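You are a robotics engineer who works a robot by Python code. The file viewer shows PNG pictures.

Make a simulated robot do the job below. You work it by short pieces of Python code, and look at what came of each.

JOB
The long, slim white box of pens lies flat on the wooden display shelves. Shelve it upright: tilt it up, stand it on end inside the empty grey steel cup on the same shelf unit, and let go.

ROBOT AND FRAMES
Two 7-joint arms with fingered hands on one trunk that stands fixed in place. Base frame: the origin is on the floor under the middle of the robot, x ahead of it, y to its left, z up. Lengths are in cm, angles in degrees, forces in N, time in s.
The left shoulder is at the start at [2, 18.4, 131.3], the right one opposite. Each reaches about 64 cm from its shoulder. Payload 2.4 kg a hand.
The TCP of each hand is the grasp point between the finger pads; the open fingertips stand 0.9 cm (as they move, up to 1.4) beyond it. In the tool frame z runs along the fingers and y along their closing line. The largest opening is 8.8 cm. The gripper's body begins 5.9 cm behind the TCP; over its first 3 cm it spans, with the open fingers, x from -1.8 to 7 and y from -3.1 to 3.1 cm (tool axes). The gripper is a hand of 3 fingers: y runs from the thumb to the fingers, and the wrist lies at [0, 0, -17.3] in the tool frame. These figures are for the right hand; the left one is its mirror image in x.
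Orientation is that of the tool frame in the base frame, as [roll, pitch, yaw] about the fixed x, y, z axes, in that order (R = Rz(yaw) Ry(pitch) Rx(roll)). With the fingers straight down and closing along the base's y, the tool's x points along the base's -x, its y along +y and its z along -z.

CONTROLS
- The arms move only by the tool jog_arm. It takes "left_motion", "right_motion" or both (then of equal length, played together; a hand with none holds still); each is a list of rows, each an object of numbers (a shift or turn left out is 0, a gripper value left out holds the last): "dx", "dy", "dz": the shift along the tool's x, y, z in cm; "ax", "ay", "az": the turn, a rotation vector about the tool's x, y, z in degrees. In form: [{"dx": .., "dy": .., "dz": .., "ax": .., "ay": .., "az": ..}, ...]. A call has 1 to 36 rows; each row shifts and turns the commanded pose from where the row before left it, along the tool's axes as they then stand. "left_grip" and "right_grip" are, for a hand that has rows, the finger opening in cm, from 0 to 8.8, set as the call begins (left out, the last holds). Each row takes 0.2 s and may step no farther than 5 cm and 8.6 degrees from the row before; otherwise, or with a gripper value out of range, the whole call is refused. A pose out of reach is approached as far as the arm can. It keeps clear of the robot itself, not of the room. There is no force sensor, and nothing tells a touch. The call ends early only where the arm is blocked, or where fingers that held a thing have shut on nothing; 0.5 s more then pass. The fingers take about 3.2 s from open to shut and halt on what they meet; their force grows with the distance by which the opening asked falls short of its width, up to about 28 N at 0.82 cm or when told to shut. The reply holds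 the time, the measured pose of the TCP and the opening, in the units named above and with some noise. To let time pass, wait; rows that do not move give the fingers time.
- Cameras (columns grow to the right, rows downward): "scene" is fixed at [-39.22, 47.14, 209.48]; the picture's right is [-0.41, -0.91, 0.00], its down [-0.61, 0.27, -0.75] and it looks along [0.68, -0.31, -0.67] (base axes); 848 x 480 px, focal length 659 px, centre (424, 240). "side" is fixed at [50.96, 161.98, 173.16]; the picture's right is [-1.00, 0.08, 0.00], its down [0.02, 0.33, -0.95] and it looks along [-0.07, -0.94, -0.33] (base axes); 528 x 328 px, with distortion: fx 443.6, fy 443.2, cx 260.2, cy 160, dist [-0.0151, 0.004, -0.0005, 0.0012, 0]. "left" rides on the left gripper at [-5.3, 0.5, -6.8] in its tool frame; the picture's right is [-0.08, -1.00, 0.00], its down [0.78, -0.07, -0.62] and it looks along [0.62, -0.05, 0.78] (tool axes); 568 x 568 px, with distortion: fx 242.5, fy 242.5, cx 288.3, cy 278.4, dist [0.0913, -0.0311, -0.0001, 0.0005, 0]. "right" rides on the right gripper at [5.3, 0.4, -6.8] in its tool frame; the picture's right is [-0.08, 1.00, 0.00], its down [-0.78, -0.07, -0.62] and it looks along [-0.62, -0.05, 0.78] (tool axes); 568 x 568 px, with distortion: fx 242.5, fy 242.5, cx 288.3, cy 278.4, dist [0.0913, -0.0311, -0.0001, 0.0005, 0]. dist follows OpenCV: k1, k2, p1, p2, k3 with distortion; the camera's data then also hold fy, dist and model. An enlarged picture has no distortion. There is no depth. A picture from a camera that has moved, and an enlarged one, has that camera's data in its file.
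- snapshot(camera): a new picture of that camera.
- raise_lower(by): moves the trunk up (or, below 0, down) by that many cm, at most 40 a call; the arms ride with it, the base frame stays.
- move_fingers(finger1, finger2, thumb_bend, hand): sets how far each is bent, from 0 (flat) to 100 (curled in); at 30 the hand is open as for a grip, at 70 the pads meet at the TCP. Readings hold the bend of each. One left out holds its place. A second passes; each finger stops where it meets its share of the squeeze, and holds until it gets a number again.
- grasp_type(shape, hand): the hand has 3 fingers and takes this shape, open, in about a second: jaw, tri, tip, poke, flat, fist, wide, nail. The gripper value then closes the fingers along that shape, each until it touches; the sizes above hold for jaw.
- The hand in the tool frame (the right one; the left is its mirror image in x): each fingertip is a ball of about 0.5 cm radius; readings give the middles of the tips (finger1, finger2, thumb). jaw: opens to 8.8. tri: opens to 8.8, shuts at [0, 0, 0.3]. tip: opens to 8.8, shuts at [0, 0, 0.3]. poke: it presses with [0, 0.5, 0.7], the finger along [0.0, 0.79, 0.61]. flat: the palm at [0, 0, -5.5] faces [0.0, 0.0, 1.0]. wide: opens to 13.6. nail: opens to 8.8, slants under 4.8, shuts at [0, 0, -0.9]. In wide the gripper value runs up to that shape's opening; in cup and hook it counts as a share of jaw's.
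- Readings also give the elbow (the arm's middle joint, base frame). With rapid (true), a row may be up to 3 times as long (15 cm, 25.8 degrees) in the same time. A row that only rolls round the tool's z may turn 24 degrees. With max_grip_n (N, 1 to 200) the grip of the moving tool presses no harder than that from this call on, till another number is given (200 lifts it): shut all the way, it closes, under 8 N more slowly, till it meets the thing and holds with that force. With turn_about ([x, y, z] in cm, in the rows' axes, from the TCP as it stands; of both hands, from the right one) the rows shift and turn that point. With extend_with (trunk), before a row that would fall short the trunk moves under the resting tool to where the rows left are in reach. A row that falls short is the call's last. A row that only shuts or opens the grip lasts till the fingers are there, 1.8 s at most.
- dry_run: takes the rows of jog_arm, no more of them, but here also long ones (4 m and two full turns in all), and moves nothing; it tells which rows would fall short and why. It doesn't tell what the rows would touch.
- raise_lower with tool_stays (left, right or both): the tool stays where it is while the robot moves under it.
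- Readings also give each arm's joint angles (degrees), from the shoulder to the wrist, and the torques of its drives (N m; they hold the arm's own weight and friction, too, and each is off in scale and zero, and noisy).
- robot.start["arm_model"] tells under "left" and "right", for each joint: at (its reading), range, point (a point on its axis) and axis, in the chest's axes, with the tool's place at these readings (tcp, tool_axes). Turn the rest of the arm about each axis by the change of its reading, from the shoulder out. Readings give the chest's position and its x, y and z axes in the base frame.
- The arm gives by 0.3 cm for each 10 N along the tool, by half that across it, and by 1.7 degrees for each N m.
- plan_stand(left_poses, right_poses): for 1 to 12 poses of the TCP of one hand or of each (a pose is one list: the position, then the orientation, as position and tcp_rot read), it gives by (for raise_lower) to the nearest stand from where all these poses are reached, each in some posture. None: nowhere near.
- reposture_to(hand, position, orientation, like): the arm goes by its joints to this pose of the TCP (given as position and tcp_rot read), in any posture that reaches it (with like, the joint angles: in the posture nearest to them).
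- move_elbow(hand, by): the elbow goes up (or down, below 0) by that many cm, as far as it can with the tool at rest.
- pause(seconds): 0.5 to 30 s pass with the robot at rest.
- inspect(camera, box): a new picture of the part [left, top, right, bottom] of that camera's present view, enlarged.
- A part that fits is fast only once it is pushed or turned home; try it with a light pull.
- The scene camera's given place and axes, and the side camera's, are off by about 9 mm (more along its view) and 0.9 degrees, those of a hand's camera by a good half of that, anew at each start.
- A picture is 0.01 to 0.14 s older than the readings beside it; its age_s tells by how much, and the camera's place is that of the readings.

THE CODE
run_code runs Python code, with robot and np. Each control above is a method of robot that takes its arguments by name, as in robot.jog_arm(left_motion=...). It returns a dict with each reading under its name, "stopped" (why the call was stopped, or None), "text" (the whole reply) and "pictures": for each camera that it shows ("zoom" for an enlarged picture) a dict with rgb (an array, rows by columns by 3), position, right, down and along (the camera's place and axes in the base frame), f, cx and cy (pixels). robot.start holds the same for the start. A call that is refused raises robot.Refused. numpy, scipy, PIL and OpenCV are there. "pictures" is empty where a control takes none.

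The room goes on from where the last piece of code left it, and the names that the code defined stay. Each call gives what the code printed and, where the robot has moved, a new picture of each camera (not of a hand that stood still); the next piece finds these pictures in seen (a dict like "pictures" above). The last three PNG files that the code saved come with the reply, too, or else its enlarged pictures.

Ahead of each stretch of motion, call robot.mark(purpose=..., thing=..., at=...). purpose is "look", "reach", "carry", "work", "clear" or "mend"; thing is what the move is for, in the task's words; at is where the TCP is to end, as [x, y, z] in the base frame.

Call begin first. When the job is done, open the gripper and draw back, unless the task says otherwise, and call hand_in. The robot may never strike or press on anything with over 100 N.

Request:
begin()

```text
The code runs in /workdir/runs/start0.
time: 0.0
left_position: [29.02, 24.55, 147.09]
left_tcp_rot: [-180.0, 0.1, -179.9]
left_finger_gap: 8.76
left_shape: jaw
left_bend: [30.0, 30.0, 30.0]
left_fingertips: [[-0.78, 4.87, 0.31], [0.77, 4.92, 0.29], [0.09, -4.97, 0.26]]
left_joint angles: [165.5, 19.6, 22.3, 55.5, 154.1, 115.2, -83.3]
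left_joint torques: [4.28, -1.55, 1.03, -1.6, 0.01, 0.0, -0.03]
left_elbow: [10.13, 25.59, 152.62]
right_position: [27.97, -29.54, 138.3]
right_tcp_rot: [179.9, 0.1, 179.9]
right_finger_gap: 8.8
right_shape: jaw
right_bend: [30.0, 30.0, 30.0]
right_fingertips: [[0.83, 4.93, 0.44], [-0.77, 4.98, 0.39], [0.07, -5.03, 0.31]]
right_joint angles: [163.8, -10.4, -42.4, 86.0, 18.5, -88.7, -130.5]
right_joint torques: [4.93, -0.64, -0.19, -1.41, -0.02, -0.04, 0.0]
right_elbow: [10.5, -15.84, 153.47]
trunk travel left (down, up): [-52.6, 30.4]
chest position: [0.03, -0.04, 131.19]
chest axes: [[1.0, 0.0, -0.0002], [0.0, 1.0, 0.0], [0.0002, 0.0, 1.0]]
at 0 s; pictures: scene, right, left, side
```

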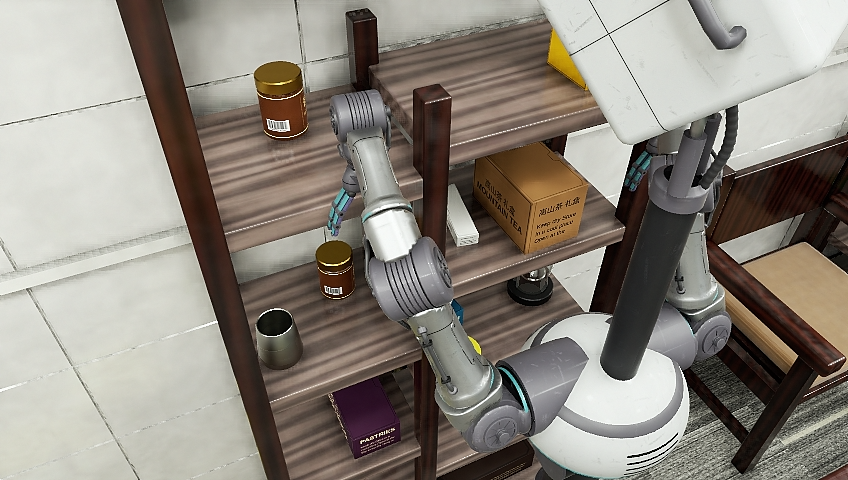

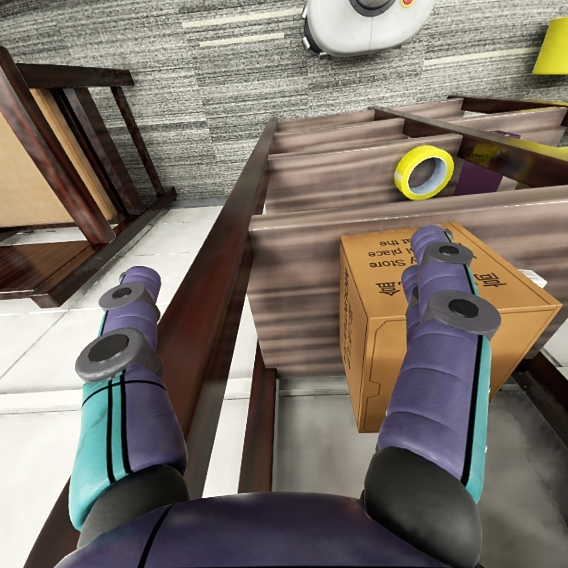

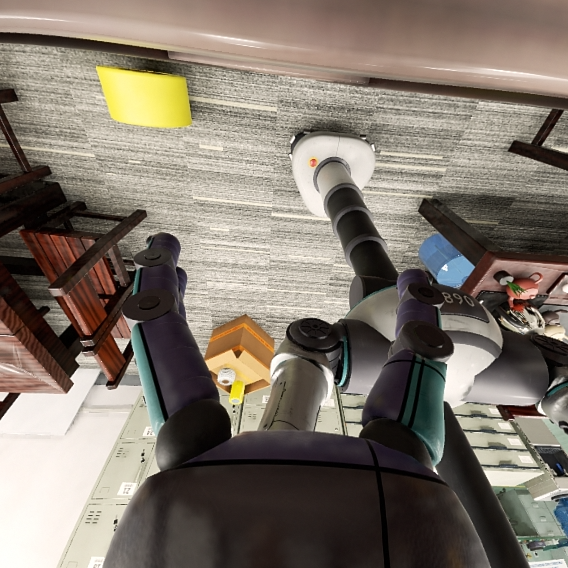

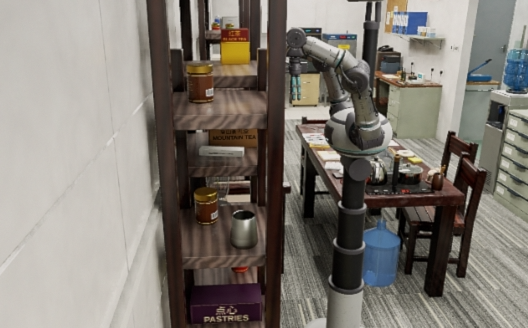

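```python
import json
from PIL import Image
print(robot.start.keys())
print(robot.start['arm_model'])
for k,p in robot.start['pictures'].items():
    print(k,{a:b for a,b in p.items() if a!='rgb'})
z1=robot.inspect(camera='scene',box=[400,150,560,270])
z2=robot.inspect(camera='side',box=[175,110,285,180])
z3=robot.inspect(camera='side',box=[170,170,290,280])
for z in (z1,z2,z3):
    print({a:b for a,b in z['pictures']['zoom'].items() if a!='rgb'}, z['pictures']['zoom']['rgb'].shape)
```

```text
dict_keys(['stopped', 'text', 'time', 'left_position', 'left_tcp_rot', 'left_finger_gap', 'left_shape', 'left_bend', 'left_fingertips', 'left_joint angles', 'left_joint torques', 'left_elbow', 'right_position', 'right_tcp_rot', 'right_finger_gap', 'right_shape', 'right_bend', 'right_fingertips', 'right_joint angles', 'right_joint torques', 'right_elbow', 'trunk travel left (down, up)', 'chest position', 'chest axes', 'pictures', 'arm_model'])
{'left': {'at': [165.51, 19.61, 22.26, 55.54, 154.08, 115.16, -83.32], 'range': [[-66.0, 170.0], [-23.0, 147.0], [-147.0, 147.0], [2.0, 144.0], [-164.0, 164.0], [-115.0, 115.0], [-172.0, 172.0]], 'point': [[1.98, 12.31, 0.02], [1.98, 18.43, 0.02], [3.67, 20.84, 6.57], [10.04, 25.52, 21.56], [15.52, 26.04, 26.7], [29.01, 24.47, 33.11], [29.02, 24.47, 27.61]], 'axis': [[0.0, -1.0, 0.0], [-0.9682, 0.0, 0.25], [-0.2355, -0.3355, -0.9121], [0.2891, 0.8718, -0.3954], [-0.8983, 0.1043, -0.4268], [0.1154, 0.9933, -0.0001], [-0.0019, 0.0003, 1.0]], 'slides': [False, False, False, False, False, False, False], 'tcp': [29.04, 24.46, 15.8], 'tool_axes': [[-1.0, -0.0009, -0.0019], [-0.0009, 1.0, -0.0003], [0.0019, -0.0003, -1.0]]}, 'right': {'at': [163.81, -10.44, -42.45, 86.0, 18.46, -88.73, -130.52], 'range': [[-66.0, 170.0], [-23.0, 147.0], [-147.0, 147.0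], [2.0, 144.0], [-164.0, 164.0], [-115.0, 115.0], [-172.0, 172.0]], 'point': [[1.98, -12.32, 0.02], [1.98, -18.44, 0.02], [3.94, -17.14, 6.8], [10.48, -15.84, 22.38], [16.43, -19.84, 24.71], [27.84, -29.59, 24.38], [27.84, -29.59, 18.88]], 'axis': [[0.0, -1.0, 0.0], [0.9604, 0.0, -0.2786], [0.274, 0.1811, 0.9445], [0.6109, 0.7257, -0.3164], [0.76, -0.6495, -0.0221], [-0.6497, -0.7602, -0.0002], [0.0002, 0.0001, -1.0]], 'slides': [False, False, False, False, False, False, False], 'tcp': [27.84, -29.59, 7.07], 'tool_axes': [[-1.0, 0.0, -0.0002], [0.0, 1.0, 0.0001], [0.0002, 0.0001, -1.0]]}}
scene {'position': array([-39.22,  47.14, 209.48]), 'right': array([-0.4091, -0.9125,  0.    ]), 'down': array([-0.6069,  0.2721, -0.7468]), 'along': array([ 0.6814, -0.3055, -0.6651]), 'f': 659.4, 'cx': 424.0, 'cy': 240.0, 'age_s': 0.134}
right {'position': array([ 22.57, -29.11, 145.03]), 'right': array([ 8.380e-02,  9.965e-01, -3.000e-04]), 'down': array([ 0.7811, -0.0655,  0.621 ]), 'along': array([ 0.6188, -0.0522, -0.7838]), 'f': 242.5, 'cx': 288.3, 'cy': 278.4, 'fy': 242.5, 'dist': array([ 0.0913, -0.0311, -0.0001,  0.0005,  0.    ]), 'model': 'radial', 'age_s': 0.129}
left {'position': array([ 34.52,  25.08, 153.82]), 'right': array([ 0.0849, -0.9964,  0.003 ]), 'down': array([-0.7809, -0.0648,  0.6212]), 'along': array([-0.6188, -0.0551, -0.7836]), 'f': 242.5, 'cx': 288.3, 'cy': 278.4, 'fy': 242.5, 'dist': array([ 0.0913, -0.0311, -0.0001,  0.0005,  0.    ]), 'model': 'radial', 'age_s': 0.108}
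side {'position': array([ 50.96, 161.98, 173.16]), 'right': array([-0.9971,  0.0755,  0.    ]), 'down': array([ 0.0246,  0.3251, -0.9453]), 'along': array([-0.0713, -0.9426, -0.3261]), 'f': 443.6, 'cx': 260.2, 'cy': 160.0, 'fy': 443.2, 'dist': array([-0.0151,  0.004 , -0.0005,  0.0012,  0.    ]), 'model': 'radial', 'age_s': 0.135}
{'position': array([-39.22,  47.14, 209.48]), 'right': array([-0.4091, -0.9125,  0.    ]), 'down': array([-0.6069,  0.2721, -0.7468]), 'along': array([ 0.6814, -0.3055, -0.6651]), 'f': 2637.6, 'cx': 200.0, 'cy': 360.0, 'age_s': 0.134} (480, 848, 3)
{'position': array([ 50.96, 161.98, 173.16]), 'right': array([-0.9971,  0.0755,  0.    ]), 'down': array([ 0.0246,  0.3251, -0.9453]), 'along': array([-0.0713, -0.9426, -0.3261]), 'f': 2077.1, 'cx': 405.5, 'cy': 234.4, 'age_s': 0.135} (328, 528, 3)
{'position': array([ 50.96, 161.98, 173.16]), 'right': array([-0.9971,  0.0755,  0.    ]), 'down': array([ 0.0246,  0.3251, -0.9453]), 'along': array([-0.0713, -0.9426, -0.3261]), 'f': 1318.5, 'cx': 354.1, 'cy': -29.8, 'age_s': 0.135} (328, 528, 3)
at 0 s; pictures: 002_zoom.png, 003_zoom.png, 004_zoom.png
```

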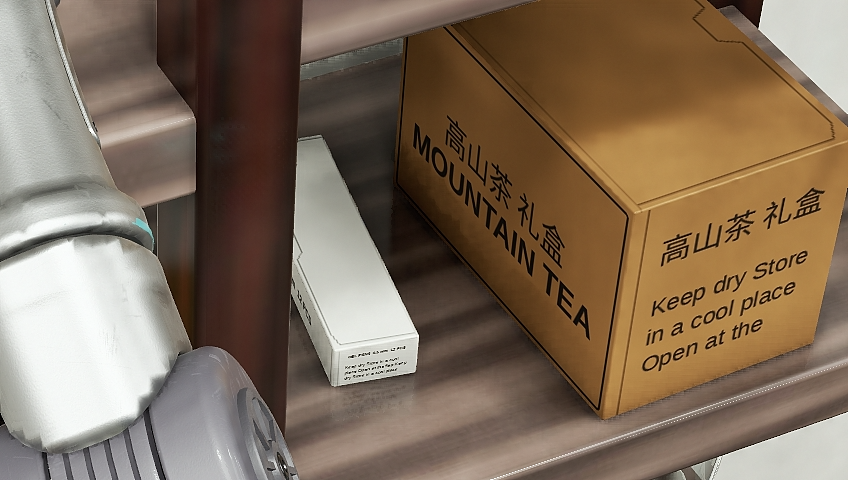

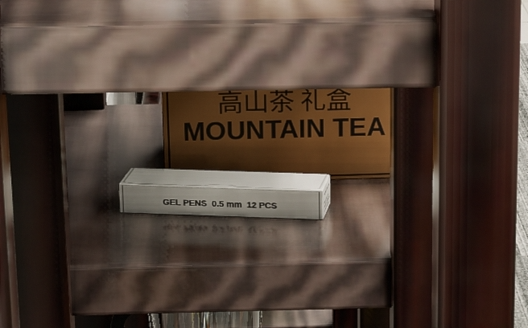

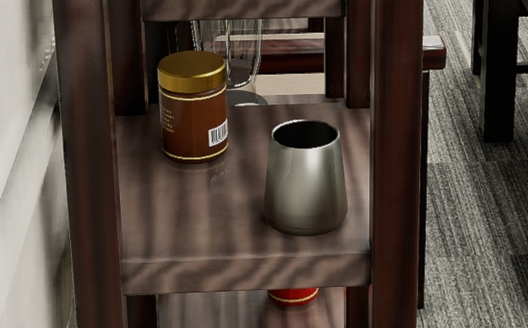

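```python
import cv2
from scipy.spatial.transform import Rotation as Rot
def ray(p,u,v):
    if 'dist' in p and p.get('dist') is not None:
        K=np.array([[p['f'],0,p['cx']],[0,p.get('fy',p['f']),p['cy']],[0,0,1]])
        xy=cv2.undistortPointsIter(np.array([[[u,v]]],float),K,np.array(p['dist']),None,None,(3,100,1e-9))[0,0]
    else:
        xy=[(u-p['cx'])/p['f'],(v-p['cy'])/p['f']]
    d=p['right']*xy[0]+p['down']*xy[1]+p['along']
    return np.array(p['position'],float),d/np.linalg.norm(d)
def tri(*rs):
    A=np.zeros((3,3));b=np.zeros(3)
    for o,d in rs:
        M=np.eye(3)-np.outer(d,d);A+=M;b+=M@o
    X=np.linalg.solve(A,b)
    return X.round(2),[round(float(np.linalg.norm(np.cross(X-o,d))),2) for o,d in rs]
def onz(r,z,ax=2):
    o,d=r;return (o+d*(z-o[ax])/d[ax]).round(2)
def proj(p,X):
    X=np.atleast_2d(X)-p['position']
    c=np.stack([X@p['right'],X@p['down'],X@p['along']],1)
    K=np.array([[p['f'],0,p['cx']],[0,p.get('fy',p['f']),p['cy']],[0,0,1]])
    return cv2.projectPoints(c,np.zeros(3),np.zeros(3),K,np.array(p.get('dist',np.zeros(5))))[0][:,0]
Z1=z1['pictures']['zoom'];Z2=z2['pictures']['zoom'];Z3=z3['pictures']['zoom']
S0=robot.start['pictures']
print('box front-left top',tri(ray(Z1,333,351),ray(Z2,321,191)))
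print('box front-left bot',tri(ray(Z1,333,386),ray(Z2,321,221)))
print('box front-right top',tri(ray(Z1,419,335),ray(Z2,330,175)))
print('box back-right top',tri(ray(Z1,322,136),ray(Z2,133,168)))
print('carton front-left bot',tri(ray(Z1,607,419),ray(Z2,395,182)))
Z4=robot.inspect(camera='scene',box=[230,280,350,400])['pictures']['zoom']
Z5=robot.inspect(camera='scene',box=[300,160,400,250])['pictures']['zoom']
Z6=robot.inspect(camera='side',box=[260,50,340,110])['pictures']['zoom']
```

```text
box front-left top (array([ 46.37,   1.56, 122.46]), [1.08, 1.08])
box front-left bot (array([ 46.45,   1.43, 119.91]), [1.16, 1.16])
box front-right top (array([ 45.51,  -2.77, 122.53]), [1.17, 1.17])
box back-right top (array([ 61.84,  -5.44, 122.77]), [1.22, 1.22])
carton front-left bot (array([ 39.5 , -10.35, 119.24]), [1.03, 1.03])
at 0 s; pictures: 005_zoom.png, 006_zoom.png, 007_zoom.png
```

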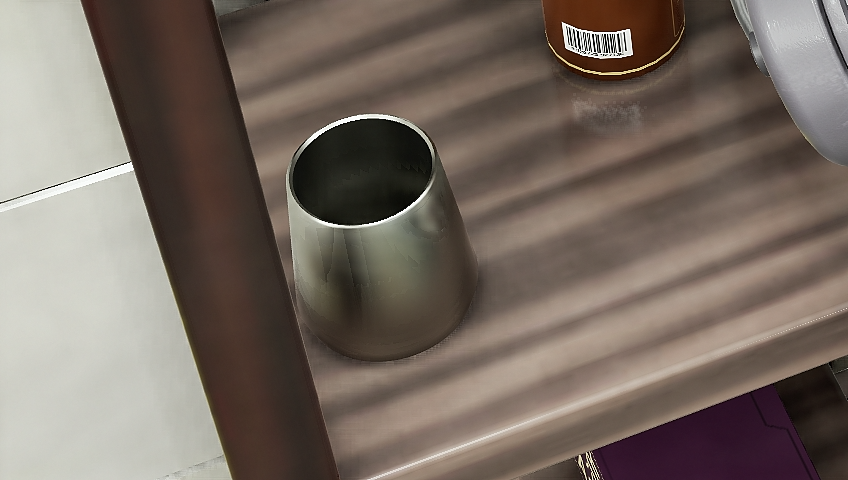

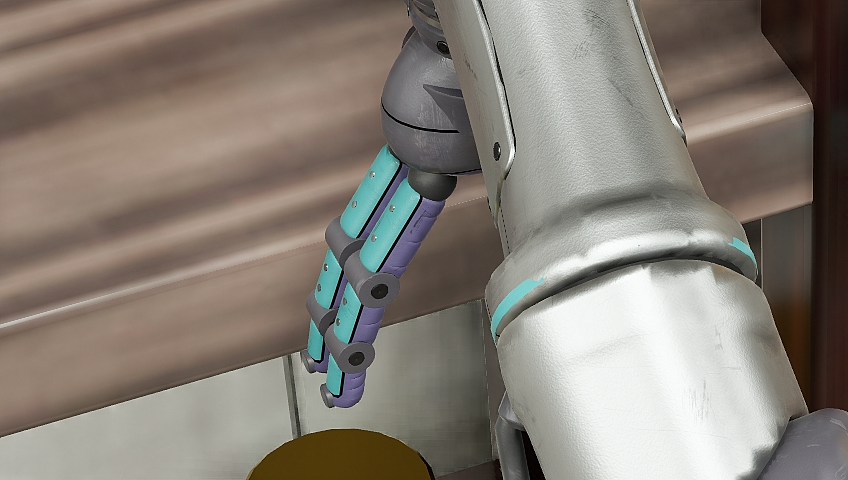

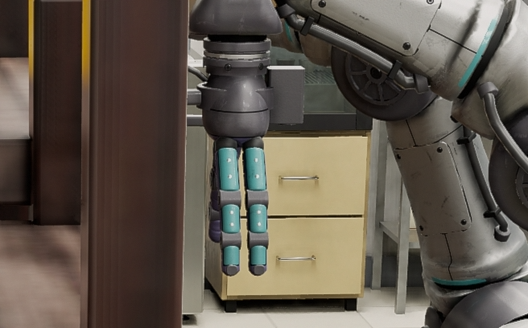

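```python
def pose(r,h):
    return np.array(r[h+'_position'],float),Rot.from_euler('xyz',r[h+'_tcp_rot'],degrees=True).as_matrix()
for h in('left','right'):
    p,R=pose(robot.start,h)
    T=np.array(robot.start[h+'_fingertips'])@R.T+p
    print(h,T.round(2))
    print(proj(Z5,T).round(1),proj(Z6,T).round(1), proj(S0['scene'],T).round(1))
    print('cam',proj(Z6,S0[h]['position']))
Z7=robot.inspect(camera='scene',box=[590,130,730,260])['pictures']['zoom']
Z8=robot.inspect(camera='right',box=[440,200,568,328])['pictures']['zoom']
Z9=robot.inspect(camera='side',box=[140,30,320,180])['pictures']['zoom']
```

```text
left [[ 29.79  29.42 146.78]
 [ 28.24  29.47 146.8 ]
 [ 28.94  19.58 146.83]]
[[368.  431.1]
 [385.1 466.7]
 [719.1 351. ]] [[245.8 266.7]
 [273.5 266.1]
 [234.7 233.5]] [[339.5 240.8]
 [342.7 247.5]
 [405.3 225.8]]
cam [[154.08289825 129.08223442]]
right [[ 27.15 -24.61 137.87]
 [ 28.75 -24.56 137.92]
 [ 27.89 -34.57 137.98]]
[[1992.8  233. ]
 [1961.1  204.4]
 [2219.6  142.1]] [[170.3 244.5]
 [150.  244.2]
 [146.3 220.6]] [[644.1 203.7]
 [638.2 198.3]
 [686.7 186.6]]
cam [[222.44344625 142.85353477]]
at 0 s; pictures: 008_zoom.png, 009_zoom.png, 010_zoom.png
```

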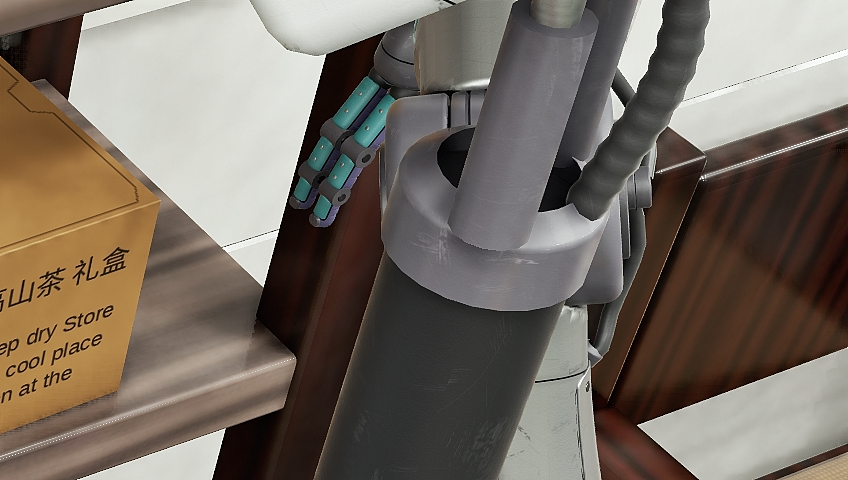

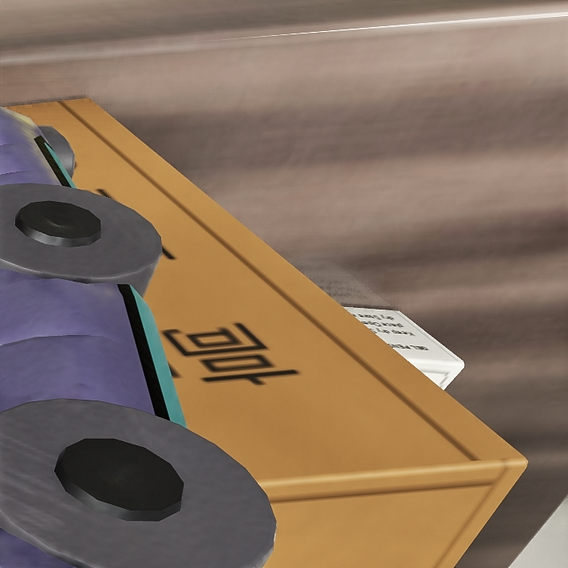

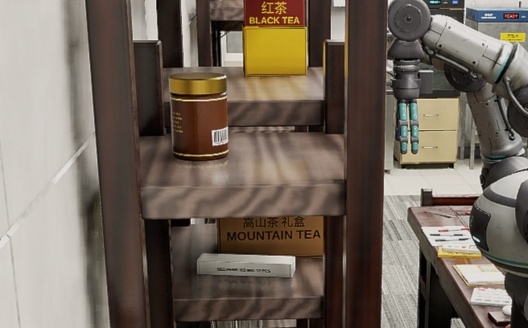

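```python
from scipy.optimize import least_squares
cams=['scene','side','right','left']
def corr(p,c):
    q=dict(p);B=np.stack([p['right'],p['down'],p['along']],1)
    q['position']=np.array(p['position'])+B@c[:3]
    B2=B@Rot.from_rotvec(np.radians(c[3:])).as_matrix()
    q['right'],q['down'],q['along']=B2.T
    return q
known={'l1':[29.79,29.45,146.79],'l2':[28.24,29.45,146.79],'lt':[29.0,19.58,146.8],'r1':[27.17,-24.6,137.95],'r2':[28.75,-24.6,137.95]}
obs=[('l1','scene',Z5,322,360,4),('l2','scene',Z5,343,395,4),('l1','side',Z6,231,268,2),('l2','side',Z6,258,268,2),('lt','side',Z6,218,234,3),
('r2','scene',Z7,302,199,3),('r1','scene',Z7,323,217,3),
('bflt','scene',Z1,333,351,2),('bflt','side',Z2,321,191,2),('bflt','right',Z8,464,363,2),
('bflb','scene',Z1,333,386,2),('bflb','side',Z2,321,221,2),('bflb','right',Z8,400,310,2),
('bfrt','scene',Z1,419,335,2),('bfrt','side',Z2,330,175,2),
('bbrt','scene',Z1,322,136,2),('bbrt','side',Z2,133,168,2),
('cflt','scene',Z1,635,211,2),('cflt','right',Z8,527,461,2),
('cflb','scene',Z1,607,419,2),('cflb','right',Z8,92,97,2),
('cfrt','scene',Z7,160,201,2),('cfrt','right',S0['right'],366,318,1.5),
('cfrb','scene',Z7,119,392,2),('cfrb','right',S0['right'],340,236,1.5),
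('sfr','scene',Z7,296,357,2),('sfr','right',S0['right'],250,229,1.5),
('cup','scene',Z4,362,171,2),('cup','side',Z3,305.5,134.5,1),
]
def bundle(obs,extra=None):
    names=sorted({o[0] for o in obs}-set(known))
    X0=[tri(*[ray(o[2],o[3],o[4]) for o in obs if o[0]==n])[0] for n in names]
    def unpack(x):
        C={c:x[6*i:6*i+6] for i,c in enumerate(cams)}
        P={n:x[24+3*i:27+3*i] for i,n in enumerate(names)};P.update({k:np.array(v) for k,v in known.items()})
        return C,P
    def res(x):
        C,P=unpack(x);r=[]
        for c in cams:
            s=1 if c in('scene','side') else .55
            r+=list(C[c]/(s*np.array([.5,.5,.9,.55,.55,.55])))
        for n,c,p,u,v,s in obs:
            r+=list((proj(corr(p,C[c]),P[n])[0]-[u,v])/s)
        if extra:r+=list(extra(P))
        return np.array(r)
    s=least_squares(res,np.r_[np.zeros(24),np.ravel(X0)])
    return *unpack(s.x),s
def ex(P):
    return np.array([P['bflb'][2]-P['cflb'][2],P['cfrb'][2]-P['cflb'][2],P['sfr'][2]-P['cflb'][2],P['bflt'][2]-P['bbrt'][2],P['bflt'][2]-P['bfrt'][2],P['cflt'][2]-P['cfrt'][2],*(P['cflt']-P['cflb'])[:2],*(P['cfrt']-P['cfrb'])[:2]])/.1
C,P,s=bundle(obs,ex)
print({k:v.round(2) for k,v in C.items()});print({k:v.round(2) for k,v in P.items()});print(s.fun.round(1))
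def sc(p,u,v):return ray(corr(p,C['scene']),u,v)
def sd(p,u,v):return ray(corr(p,C['side']),u,v)
Z10=robot.inspect(camera='scene',box=[180,60,480,280])['pictures']['zoom']
Z11=robot.inspect(camera='scene',box=[200,220,500,440])['pictures']['zoom']
Z12=robot.inspect(camera='scene',box=[380,60,660,300])['pictures']['zoom']
```

```text
{'scene': array([ 0.03,  0.37, -0.93, -1.  ,  0.76,  0.28]), 'side': array([ 0.2 , -0.09, -0.13,  0.  ,  0.24,  0.18]), 'right': array([ 0.25,  0.09,  0.09,  0.02, -0.03,  0.12]), 'left': array([ 0.,  0., -0.,  0.,  0., -0.])}
{'bbrt': array([ 60.36,  -7.02, 121.27]), 'bflb': array([ 44.7 ,   0.26, 118.78]), 'bflt': array([ 44.73,   0.26, 121.22]), 'bfrt': array([ 43.88,  -4.1 , 121.25]), 'cflb': array([ 36.91, -10.98, 118.79]), 'cflt': array([ 36.91, -10.94, 132.08]), 'cfrb': array([ 37.42, -23.85, 118.72]), 'cfrt': array([ 37.46, -23.9 , 131.99]), 'cup': array([ 45.96,  38.46, 112.67]), 'sfr': array([ 35.54, -34.48, 118.79]), 'l1': array([ 29.79,  29.45, 146.79]), 'l2': array([ 28.24,  29.45, 146.79]), 'lt': array([ 29.  ,  19.58, 146.8 ]), 'r1': array([ 27.17, -24.6 , 137.95]), 'r2': array([ 28.75, -24.6 , 137.95])}
[ 0.1  0.7 -1.  -1.8  1.4  0.5  0.4 -0.2 -0.1  0.   0.4  0.3  0.9  0.3
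  0.2  0.1 -0.1  0.4  0.   0.  -0.   0.   0.  -0.   0.1 -0.3 -0.4 -0.3
  0.   0.   0.3 -0.2  0.3  0.5 -0.   0.2 -0.1  0.4  0.5 -0.3  0.   0.2
  0.3  0.2 -0.4  0.2  0.4 -0.7 -0.2  0.1  0.1  0.4 -0.5 -0.1  0.2  0.2
 -0.3  0.7  0.1  1.1 -0.2  0.2 -1.2  0.2 -0.4 -0.4  0.9 -0.4  1.5  0.1
  0.3 -1.3  0.1 -0.4 -0.  -0.3  0.1 -0.4 -0.   0.2 -0.2 -0.2 -0.1 -0.8
 -0.1 -0.5 -0.3  0.9 -0.   0.4  0.3 -0.5]
at 0 s; pictures: 011_zoom.png, 012_zoom.png, 013_zoom.png
```

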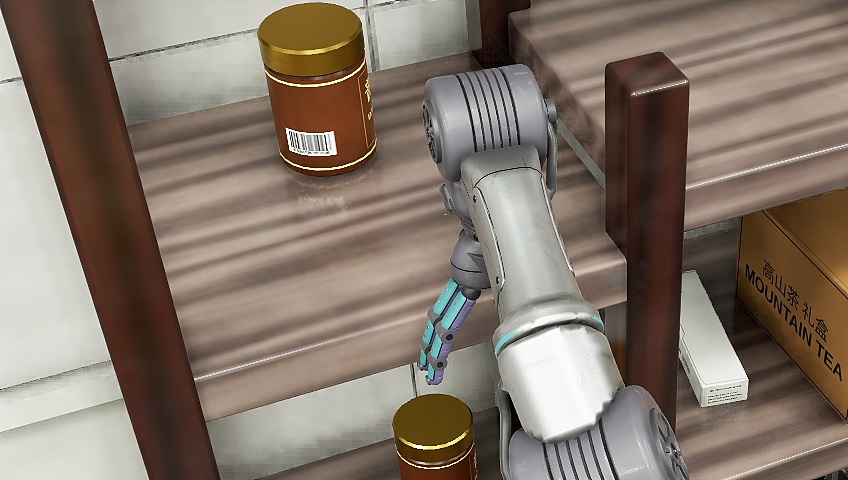

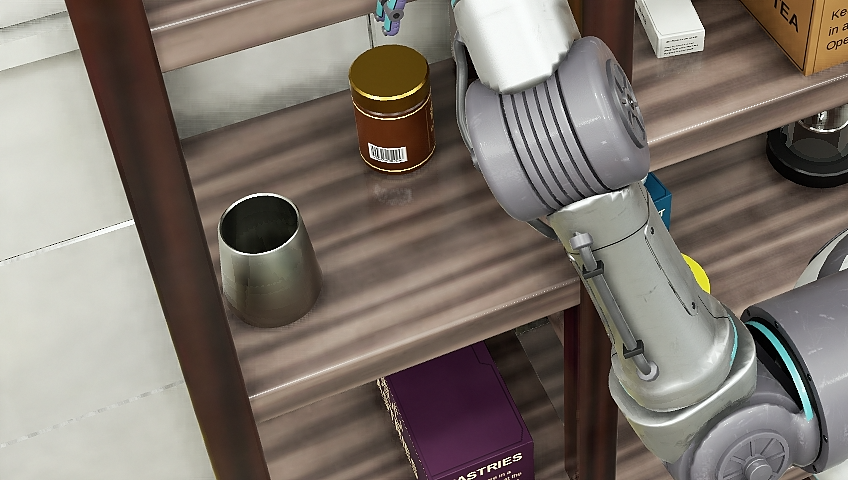

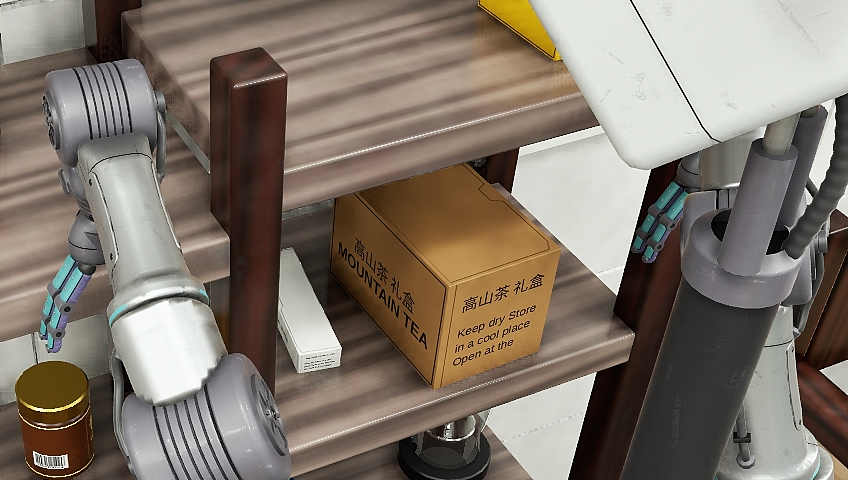

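```python
print('box shelf front edge',onz(sc(Z12,292,447),118.79),onz(sc(Z12,633,334),118.79), onz(sc(Z1,495,480),118.79),onz(sc(Z1,848,360),118.79))
for n,p,u,v in [('post top fl',Z10,630,92),('post top fr',Z10,689,80),('post low l',Z10,626,380),('post low r',Z10,676,420),
 ('upL shelf top R',Z10,626,260),('upL shelf bot R',Z10,626,301),('upL top L',Z10,196,379),('upL bot L',Z10,207,421),
 ('upR top L',Z12,284,182),('upR bot L',Z12,283,211),('upR top R',Z12,582,94),('upR bot R',Z12,598,125),
 ('cup shelf top L',Z11,250,398),('cup shelf top R',Z11,580,279),('cup shelf bot R',Z11,580,303),('midpost low l',Z11,580,400),
 ('left post r edge',Z11,250,398),('left post r edge',Z11,143,0),('left post l edge',Z11,68,0),('left post l edge',Z11,215,478)]:
    print(n,onz(sc(p,u,v),35.5,0))
print('post top',tri(sc(Z10,606,63),sd(Z9,325,42)))
print('jar top',tri(sc(Z11,389,70),sd(Z3,192,63)))
print('cup rim',[onz(sc(Z4,u,v),112.67) for u,v in[(286,180),(439,160),(370,114),(352,228)]])
print('cup rim in',[onz(sc(Z4,u,v),112.67) for u,v in[(292,180),(433,160),(370,119),(352,225)]])
print('cup rim side',[onz(sd(Z3,u,v),112.67) for u,v in[(270,134.5),(341,134.5),(305,119),(305,150)]])
print('cup shelf left edge',[onz(sd(Z3,u,v),47,1) for u,v in[(121,260),(370,252),(127,295),(370,286)]])
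print('up shelf left edge',[onz(sd(Z9,u,v),47,1) for u,v in[(140,186),(345,180),(143,219),(345,214)]])
print('box shelf left edge',[onz(sd(Z2,u,v),118.79) for u,v in[(72,265),(392,257)]])
```

```text
box shelf front edge [ 35.8    5.45 118.79] [ 35.47 -34.22 118.79] [ 35.49  -3.91 118.79] [ 35.49 -24.56 118.79]
post top fl [ 35.5   12.05 159.9 ]
post top fr [ 35.5    7.67 159.74]
post low l [ 35.5   12.23 134.25]
post low r [ 35.5    7.68 128.1 ]
upL shelf top R [ 35.5   12.28 146.03]
upL shelf bot R [ 35.5   12.27 142.2 ]
upL top L [ 35.5   43.48 146.11]
upL bot L [ 35.5   43.49 142.28]
upR top L [ 35.5    7.57 150.07]
upR bot L [ 35.5    7.56 147.27]
upR top R [ 35.5  -20.57 150.91]
upR bot R [ 35.5  -23.1  147.18]
cup shelf top L [ 35.5   43.56 103.49]
cup shelf top R [ 35.5   12.35 103.21]
cup shelf bot R [35.5  12.34 99.57]
midpost low l [35.5  12.29 83.37]
left post r edge [ 35.5   43.56 103.49]
left post r edge [ 35.5   43.56 148.74]
left post l edge [ 35.5   47.94 150.32]
left post l edge [35.5  48.26 93.87]
post top (array([ 39.43,  12.03, 160.12]), [0.1, 0.1])
jar top (array([ 58.17,  22.12, 114.2 ]), [0.02, 0.02])
cup rim [array([ 46.94,  41.89, 112.67]), array([ 45.1 ,  34.92, 112.67]), array([ 49.33,  37.13, 112.67]), array([ 42.79,  39.82, 112.67])]
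cup rim in [array([ 46.82,  41.63, 112.67]), array([ 45.22,  35.18, 112.67]), array([ 49.02,  37.22, 112.67]), array([ 42.96,  39.77, 112.67])]
cup rim side [array([ 49.62,  38.22, 112.67]), array([ 42.29,  38.83, 112.67]), array([ 45.84,  34.82, 112.67]), array([ 46.17,  42.05, 112.67])]
cup shelf left edge [array([ 64.66,  47.  , 103.9 ]), array([ 40.01,  47.  , 103.57]), array([64.31, 47.  , 99.89]), array([40.  , 47.  , 99.64])]
up shelf left edge [array([ 64.43,  47.  , 146.62]), array([ 39.73,  47.  , 146.87]), array([ 64.33,  47.  , 142.53]), array([ 39.71,  47.  , 142.59])]
box shelf left edge [array([ 64.4 ,   9.66, 118.79]), array([ 39.65,   9.92, 118.79])]
at 0 s; pictures: none, as the robot has not moved
```

```python
from scipy.spatial.transform import Slerp
from scipy.interpolate import CubicSpline, PchipInterpolator
AM=robot.start['arm_model']['left']
def fk(q,chest=np.array([0.03,-0.04,131.19])):
    R=np.eye(3);t=np.zeros(3);pts=[];axs=[]
    for i in range(7):
        p=np.array(AM['point'][i]);a=np.array(AM['axis'][i]);a=a/np.linalg.norm(a)
        pts.append(R@p+t+chest);axs.append(R@a)
        Ri=Rot.from_rotvec(a*np.radians(q[i]-AM['at'][i])).as_matrix()
        t=t+R@(p-Ri@p);R=R@Ri
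    return R@np.array(AM['tcp'])+t+chest,R@np.array(AM['tool_axes']).T,np.array(pts),np.array(axs)
def Rz(a):return Rot.from_euler('z',a,degrees=True).as_matrix()
def Ry(a):return Rot.from_euler('y',a,degrees=True).as_matrix()
Rdown=np.diag([-1.,1,-1])
def ori(yaw,dip,roll=0): return Rz(yaw)@Ry(-(90-dip))@Rdown@Rz(roll)
def eul(R):return Rot.from_matrix(R).as_euler('xyz',degrees=True)
def rows_from(p0,R0,poses):
    rows=[]
    for p,R in poses:
        d=R0.T@(p-p0);a=Rot.from_matrix(R0.T@R).as_rotvec(degrees=True)
        rows.append(dict(zip(['dx','dy','dz','ax','ay','az'],[float(x) for x in np.r_[d,a]])));p0,R0=p,R
    return rows
def spline(W,n,ts=None,ease=True):
    W=np.array(W,float);ts=np.linspace(0,1,len(W)) if ts is None else ts
    f=PchipInterpolator(ts,W);u=np.linspace(0,1,n+1)[1:]
    if ease:u=.5*u+.5*(3*u*u-2*u**3)
    return [(w[:3],ori(*w[3:])) for w in f(u)]
p0,R0=pose(robot.start,'left')
W=[[*p0,0,90,0],[26,16,141,-3,80,0],[29,3,132,-8,60,0],[42,-1.5,127,-10,48,0],[48.7,-2.7,120,-10,48,0]]
ps=spline(W,20)
d=robot.dry_run(left_motion=rows_from(p0,R0,ps));print(d)
print(robot.plan_stand(left_poses=[[48.7,-2.7,120,*eul(ori(-10,48))],[46,38.4,126,*eul(ori(20,42,180))],[46,38.4,116,*eul(ori(20,42,180))]]))
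print('carton back-left bottom',onz(sc(Z1,396,185),118.79))
```

```text
{'stopped': None, 'text': 'every row is in reach\nleft fingertips at the last pose, as now bent (base frame): [[50.4, 1.9, 120.3], [49.2, 2.1, 119.2], [48.0, -7.8, 119.7]]', 'every row is in reach': '', 'left fingertips at the last pose, as now bent (base frame)': [[50.4, 1.9, 120.3], [49.2, 2.1, 119.2], [48.0, -7.8, 119.7]], 'pictures': {}}
{'stopped': None, 'text': 'by: 0.0', 'by': 0.0, 'pictures': {}}
carton back-left bottom [ 57.62 -10.25 118.79]
at 0 s; pictures: scene, side
```

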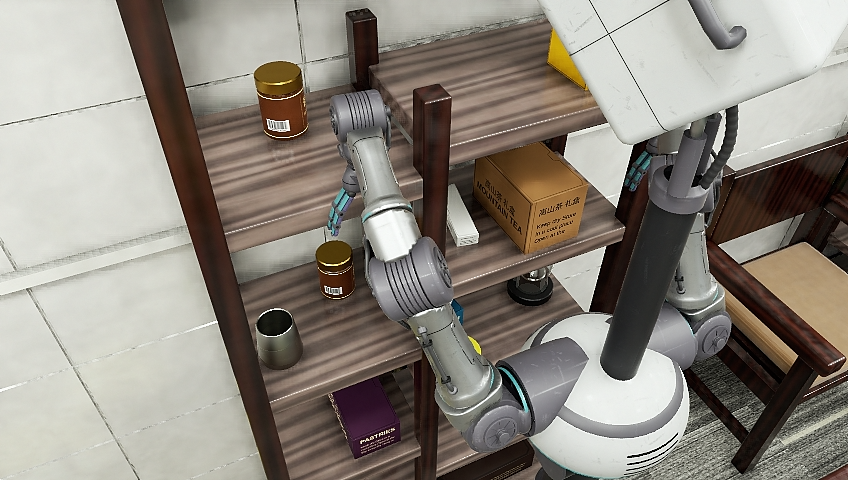

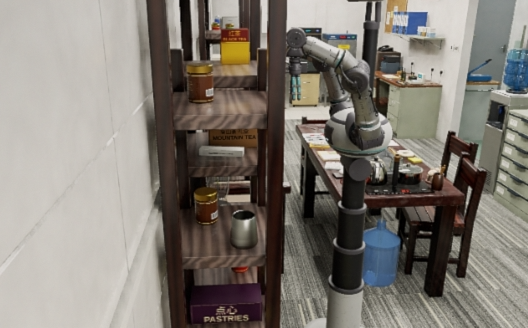

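```python
OBS={'midpost':([35.5,7.6,0],[39.8,12.3,160]),'leftpost':([35.5,43.5,0],[39.9,48.2,200]),'rightpost':([35.5,-39,0],[39.9,-34.3,200]),
'boxshelf':([35.5,-36,115],[68.6,10,118.8]),'upR':([35.5,-36,147.1],[68.6,10,151]),'upL':([35.5,10,142.2],[68.6,47,146.3]),
'cupshelf':([35.5,10,99.5],[68.6,47,103.5]),'carton':([36.9,-24,118.8],[58,-10.4,132.1]),'jar':([54.3,18.2,103],[62.1,26,114.3]),'cup':([41.6,34,103],[50.4,42.9,112.7])}
lo=np.array(AM['range'])[:,0];hi=np.array(AM['range'])[:,1]
CH=np.array([0.03,-0.04,131.19])
def ik(p,R,q0,chest=CH,el=None,w=1e-3):
    def f(q):
        a,B,pts,_=fk(q,chest)
        r=[*(a-p),*Rot.from_matrix(B@R.T).as_rotvec()*30,*(q-q0)*w]
        if el is not None:r+=list((pts[3]-el)*.05)
        return r
    s=least_squares(f,np.clip(q0,lo+.01,hi-.01),bounds=(lo,hi))
    return s.x,np.linalg.norm(s.fun[:6])
def spheres(q,chest=CH,gap=7.5,held=None):
    p,R,pts,axs=fk(q,chest);S=[]
    for t in np.linspace(0,1,12):S.append(('fore',pts[3]+(pts[5]-pts[3])*t,3.8-1.1*t))
    S.append(('elbow',pts[3],6))
    for s_ in(-1.6,0,1.6):S.append(('wrist',pts[5]+axs[5]*s_,3.5))
    for z in(-14,-12,-10,-8):S.append(('palm',p+R@[0,0,z],3.1))
    for x in(-6,-4):
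        for y in(-2.1,0,2.1):
            for z in(-6.9,-8.5):S.append(('cam',p+R@[x,y,z],1.3))
    for sg in(1,-1):
        for x in((-.8,.8) if sg>0 else (0,)):
            S.append(('tip',p+R@[x,sg*(gap/2+.5),.3],.6))
            S.append(('fing',p+R@[x,sg*(gap/2+.4),-2],1.1));S.append(('fing',p+R@[x,sg*(gap/2),-4],1.1))
    if held is not None:
        for v in held:S.append(('box',p+R@v,0))
    return S
def clear(S,skip=(),n=3):
    out={}
    for nm,c,r in S:
        for o,(a,b) in OBS.items():
            if (nm,o) in skip:continue
            d=np.linalg.norm(np.maximum(0,np.maximum(np.array(a)-c,c-np.array(b))))-r
            if d<out.get(o,(99,''))[0]:out[o]=(round(float(d),1),nm)
    return sorted([(v[0],v[1],k) for k,v in out.items()])[:n]
def swivel_el(p,R,ang,chest=CH):
    s=np.array(AM['point'][1])+chest;w=p-17.3*R[:,2];d=np.linalg.norm(w-s);u=(w-s)/d
    a=(24.07**2-22.23**2+d*d)/(2*d);r=np.sqrt(max(0,24.07**2-a*a))
    up=np.array([0,0,1.])-u*u[2];up/=np.linalg.norm(up);left=np.cross(up,u)
    return s+a*u+r*(np.cos(np.radians(ang))*up+np.sin(np.radians(ang))*left)
q=np.array(robot.start['left_joint angles'])
sk=[('tip','boxshelf'),('fing','boxshelf')]
for p,R in ps:
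    q,e=ik(p,R,q);print(p.round(1),q.round(0),round(e,2),fk(q)[2][3].round(0),clear(spheres(q),sk))
qg=q.copy()
for dip in(40,48,55):
    q=qg.copy()
    for ang in(0,30,60,90,120,150,180):
        p=np.array([48.5,-2.66,120.]);R=ori(-10,dip)
        q,e=ik(p,R,q,el=swivel_el(p,R,ang));print(dip,ang,q.round(0),round(e,2),fk(q)[2][3].round(0),clear(spheres(q),sk,2))
```

```text
[ 28.4  23.8 146.5] [169.  20.  22.  62. 155. 112. -81.] 0.0 [  9.  26. 153.] [(5.6, 'fing', 'upL'), (8.1, 'cam', 'midpost'), (10.7, 'cam', 'upR')]
[ 27.7  22.8 145.8] [170.  25.  30.  69. 150. 110. -73.] 0.0 [  8.  27. 153.] [(5.6, 'cam', 'upL'), (7.3, 'cam', 'midpost'), (9.7, 'cam', 'upR')]
[ 27.   21.4 144.8] [170.  30.  39.  77. 146. 108. -65.] 0.0 [  8.  29. 152.] [(5.1, 'cam', 'upL'), (6.2, 'cam', 'midpost'), (8.4, 'cam', 'upR')]
[ 26.5  19.8 143.7] [170.  33.  44.  85. 145. 105. -58.] 0.0 [  7.  30. 152.] [(4.7, 'cam', 'upL'), (5.2, 'cam', 'midpost'), (7.1, 'cam', 'upR')]
[ 26.1  17.9 142.3] [170.  35.  48.  92. 144. 100. -52.] 0.0 [  7.  30. 151.] [(4.2, 'cam', 'midpost'), (4.3, 'cam', 'upL'), (5.8, 'cam', 'upR')]
[ 26.   15.7 140.8] [170.  35.  50.  99. 143.  93. -48.] 0.0 [  7.  30. 151.] [(3.8, 'cam', 'midpost'), (4.0, 'cam', 'upL'), (4.7, 'cam', 'upR')]
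[ 26.3  12.6 138.7] [170.  32.  52. 106. 141.  84. -42.] 0.0 [  7.  29. 152.] [(3.8, 'cam', 'upL'), (3.9, 'cam', 'midpost'), (4.0, 'cam', 'upR')]
[ 26.9   9.  136.4] [169.  27.  53. 112. 138.  72. -35.] 0.0 [  8.  28. 153.] [(3.8, 'cam', 'midpost'), (3.8, 'cam', 'upL'), (4.3, 'cam', 'upR')]
[ 27.8   5.5 134. ] [167.  21.  54. 117. 133.  60. -28.] 0.0 [  9.  25. 153.] [(3.7, 'cam', 'midpost'), (4.4, 'cam', 'upL'), (5.0, 'cam', 'upR')]
[ 29.   3. 132.] [166.  14.  53. 118. 128.  51. -21.] 0.0 [  9.  22. 154.] [(4.0, 'cam', 'midpost'), (5.6, 'cam', 'upL'), (5.8, 'cam', 'upR')]
[ 31.3   1.4 130.6] [164.   8.  50. 117. 122.  43. -16.] 0.0 [ 10.  20. 154.] [(2.8, 'tip', 'midpost'), (5.8, 'cam', 'upR'), (6.3, 'cam', 'upL')]
[ 34.9   0.2 129.4] [160.   2.  46. 111. 115.  37. -13.] 0.0 [ 12.  17. 153.] [(2.2, 'fing', 'midpost'), (6.0, 'cam', 'upR'), (6.2, 'tip', 'carton')]
[ 38.8  -0.8 128.4] [154.  -2.  42. 104. 111.  33. -12.] 0.0 [ 14.  16. 152.] [(2.9, 'fing', 'midpost'), (4.6, 'fing', 'carton'), (4.6, 'wrist', 'upR')]
[ 41.7  -1.4 127.2] [148.  -5.  39.  96. 109.  32. -13.] 0.0 [ 16.  15. 150.] [(3.6, 'fing', 'midpost'), (3.7, 'wrist', 'upR'), (4.0, 'fing', 'carton')]
[ 43.6  -1.8 125.9] [143.  -7.  38.  91. 109.  31. -15.] 0.0 [ 18.  14. 149.] [(3.6, 'fing', 'carton'), (4.0, 'wrist', 'midpost'), (4.1, 'wrist', 'upR')]
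[ 45.2  -2.2 124.5] [138.  -8.  37.  86. 108.  31. -17.] 0.0 [ 19.  13. 147.] [(3.3, 'fing', 'carton'), (3.9, 'fore', 'midpost'), (5.2, 'wrist', 'upR')]
[ 46.5  -2.4 123.2] [134.  -9.  36.  81. 108.  31. -18.] 0.0 [ 20.  13. 146.] [(3.0, 'fing', 'carton'), (3.2, 'fore', 'midpost'), (5.3, 'fore', 'upL')]
[ 47.5  -2.6 122. ] [130. -10.  35.  77. 107.  30. -19.] 0.0 [ 21.  13. 145.] [(2.7, 'fore', 'midpost'), (2.8, 'fing', 'carton'), (5.0, 'fore', 'upL')]
[ 48.2  -2.7 120.9] [127. -11.  34.  75. 107.  30. -19.] 0.0 [ 22.  12. 144.] [(2.4, 'fore', 'midpost'), (2.8, 'fing', 'carton'), (4.9, 'palm', 'boxshelf')]
[ 48.7  -2.7 120. ] [125. -12.  34.  73. 106.  29. -19.] 0.0 [ 22.  12. 143.] [(2.1, 'fore', 'midpost'), (2.7, 'fing', 'carton'), (4.0, 'palm', 'boxshelf')]
40 0 [133. -22.  19.  81.  86.  15.  16.] 0.0 [ 20.   8. 144.] [(2.8, 'fing', 'carton'), (3.2, 'palm', 'boxshelf')]
40 30 [123.  -6.  40.  81.  72.  34.   8.] 0.0 [ 23.  14. 142.] [(2.3, 'fore', 'midpost'), (2.8, 'fing', 'carton')]
40 60 [108.   5.  64.  81.  59.  53.  -4.] 0.0 [ 25.  18. 138.] [(0.9, 'fore', 'midpost'), (2.8, 'fing', 'carton')]
40 90 [ 90.  10.  90.  81.  44.  68. -19.] 0.0 [ 26.  20. 131.] [(0.4, 'fore', 'midpost'), (2.8, 'fing', 'carton')]
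40 120 [ 72.   5. 116.  81.  26.  80. -36.] 0.0 [ 25.  18. 125.] [(0.9, 'fore', 'midpost'), (2.8, 'fing', 'carton')]
40 150 [ 57.  -6. 139.  81.   6.  86. -55.] 0.0 [ 23.  14. 120.] [(2.2, 'fore', 'midpost'), (2.8, 'fing', 'carton')]
40 180 [ 53. -11. 147.  81.  -1.  86. -63.] 0.01 [ 22.  12. 119.] [(2.8, 'fing', 'carton'), (2.9, 'fore', 'midpost')]
48 0 [131. -22.  19.  74. 135.  19. -33.] 0.0 [ 20.   9. 144.] [(2.8, 'fing', 'carton'), (3.4, 'fore', 'midpost')]
48 30 [123.  -7.  40.  74.  97.  34. -16.] 0.0 [ 23.  14. 142.] [(1.6, 'fore', 'midpost'), (2.8, 'fing', 'carton')]
48 60 [109.   3.  65.  74.  75.  53. -18.] 0.0 [ 25.  17. 138.] [(0.2, 'fore', 'midpost'), (2.8, 'fing', 'carton')]
48 90 [ 92.   7.  91.  74.  55.  70. -27.] 0.0 [ 26.  19. 132.] [(-0.4, 'fore', 'midpost'), (2.8, 'fing', 'carton')]
48 120 [ 75.   3. 117.  74.  35.  83. -40.] 0.0 [ 26.  17. 126.] [(0.0, 'fore', 'midpost'), (2.8, 'fing', 'carton')]
48 150 [ 62.  -8. 141.  74.  12.  90. -57.] 0.0 [ 24.  13. 122.] [(1.4, 'fore', 'midpost'), (2.8, 'fing', 'carton')]
48 180 [ 59. -12. 147.  74.   5.  91. -62.] 0.01 [ 23.  12. 121.] [(2.0, 'fore', 'midpost'), (2.8, 'fing', 'carton')]
55 0 [128. -21.  18.  65. 155.  29. -54.] 0.0 [ 21.   9. 143.] [(2.8, 'fing', 'carton'), (2.9, 'fore', 'midpost')]
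55 30 [121.  -9.  40.  65. 116.  39. -35.] 0.0 [ 23.  13. 142.] [(1.2, 'fore', 'midpost'), (2.8, 'fing', 'carton')]
55 60 [109.   0.  65.  65.  88.  56. -30.] 0.0 [ 25.  16. 138.] [(-0.2, 'fore', 'midpost'), (2.8, 'fing', 'carton')]
55 90 [ 94.   4.  91.  65.  65.  72. -34.] 0.0 [ 26.  17. 133.] [(-0.7, 'fore', 'midpost'), (2.8, 'fing', 'carton')]
55 120 [ 79.  -0. 118.  65.  42.  85. -45.] 0.0 [ 26.  16. 128.] [(-0.4, 'fore', 'midpost'), (2.8, 'fing', 'carton')]
55 150 [ 67. -10. 142.  65.  17.  93. -59.] 0.0 [ 24.  13. 124.] [(0.9, 'fore', 'midpost'), (2.8, 'fing', 'carton')]
55 180 [ 65. -13. 147.  65.  11.  94. -62.] 0.01 [ 24.  12. 124.] [(1.3, 'fore', 'midpost'), (2.7, 'fing', 'carton')]
at 0 s; pictures: none, as the robot has not moved
```

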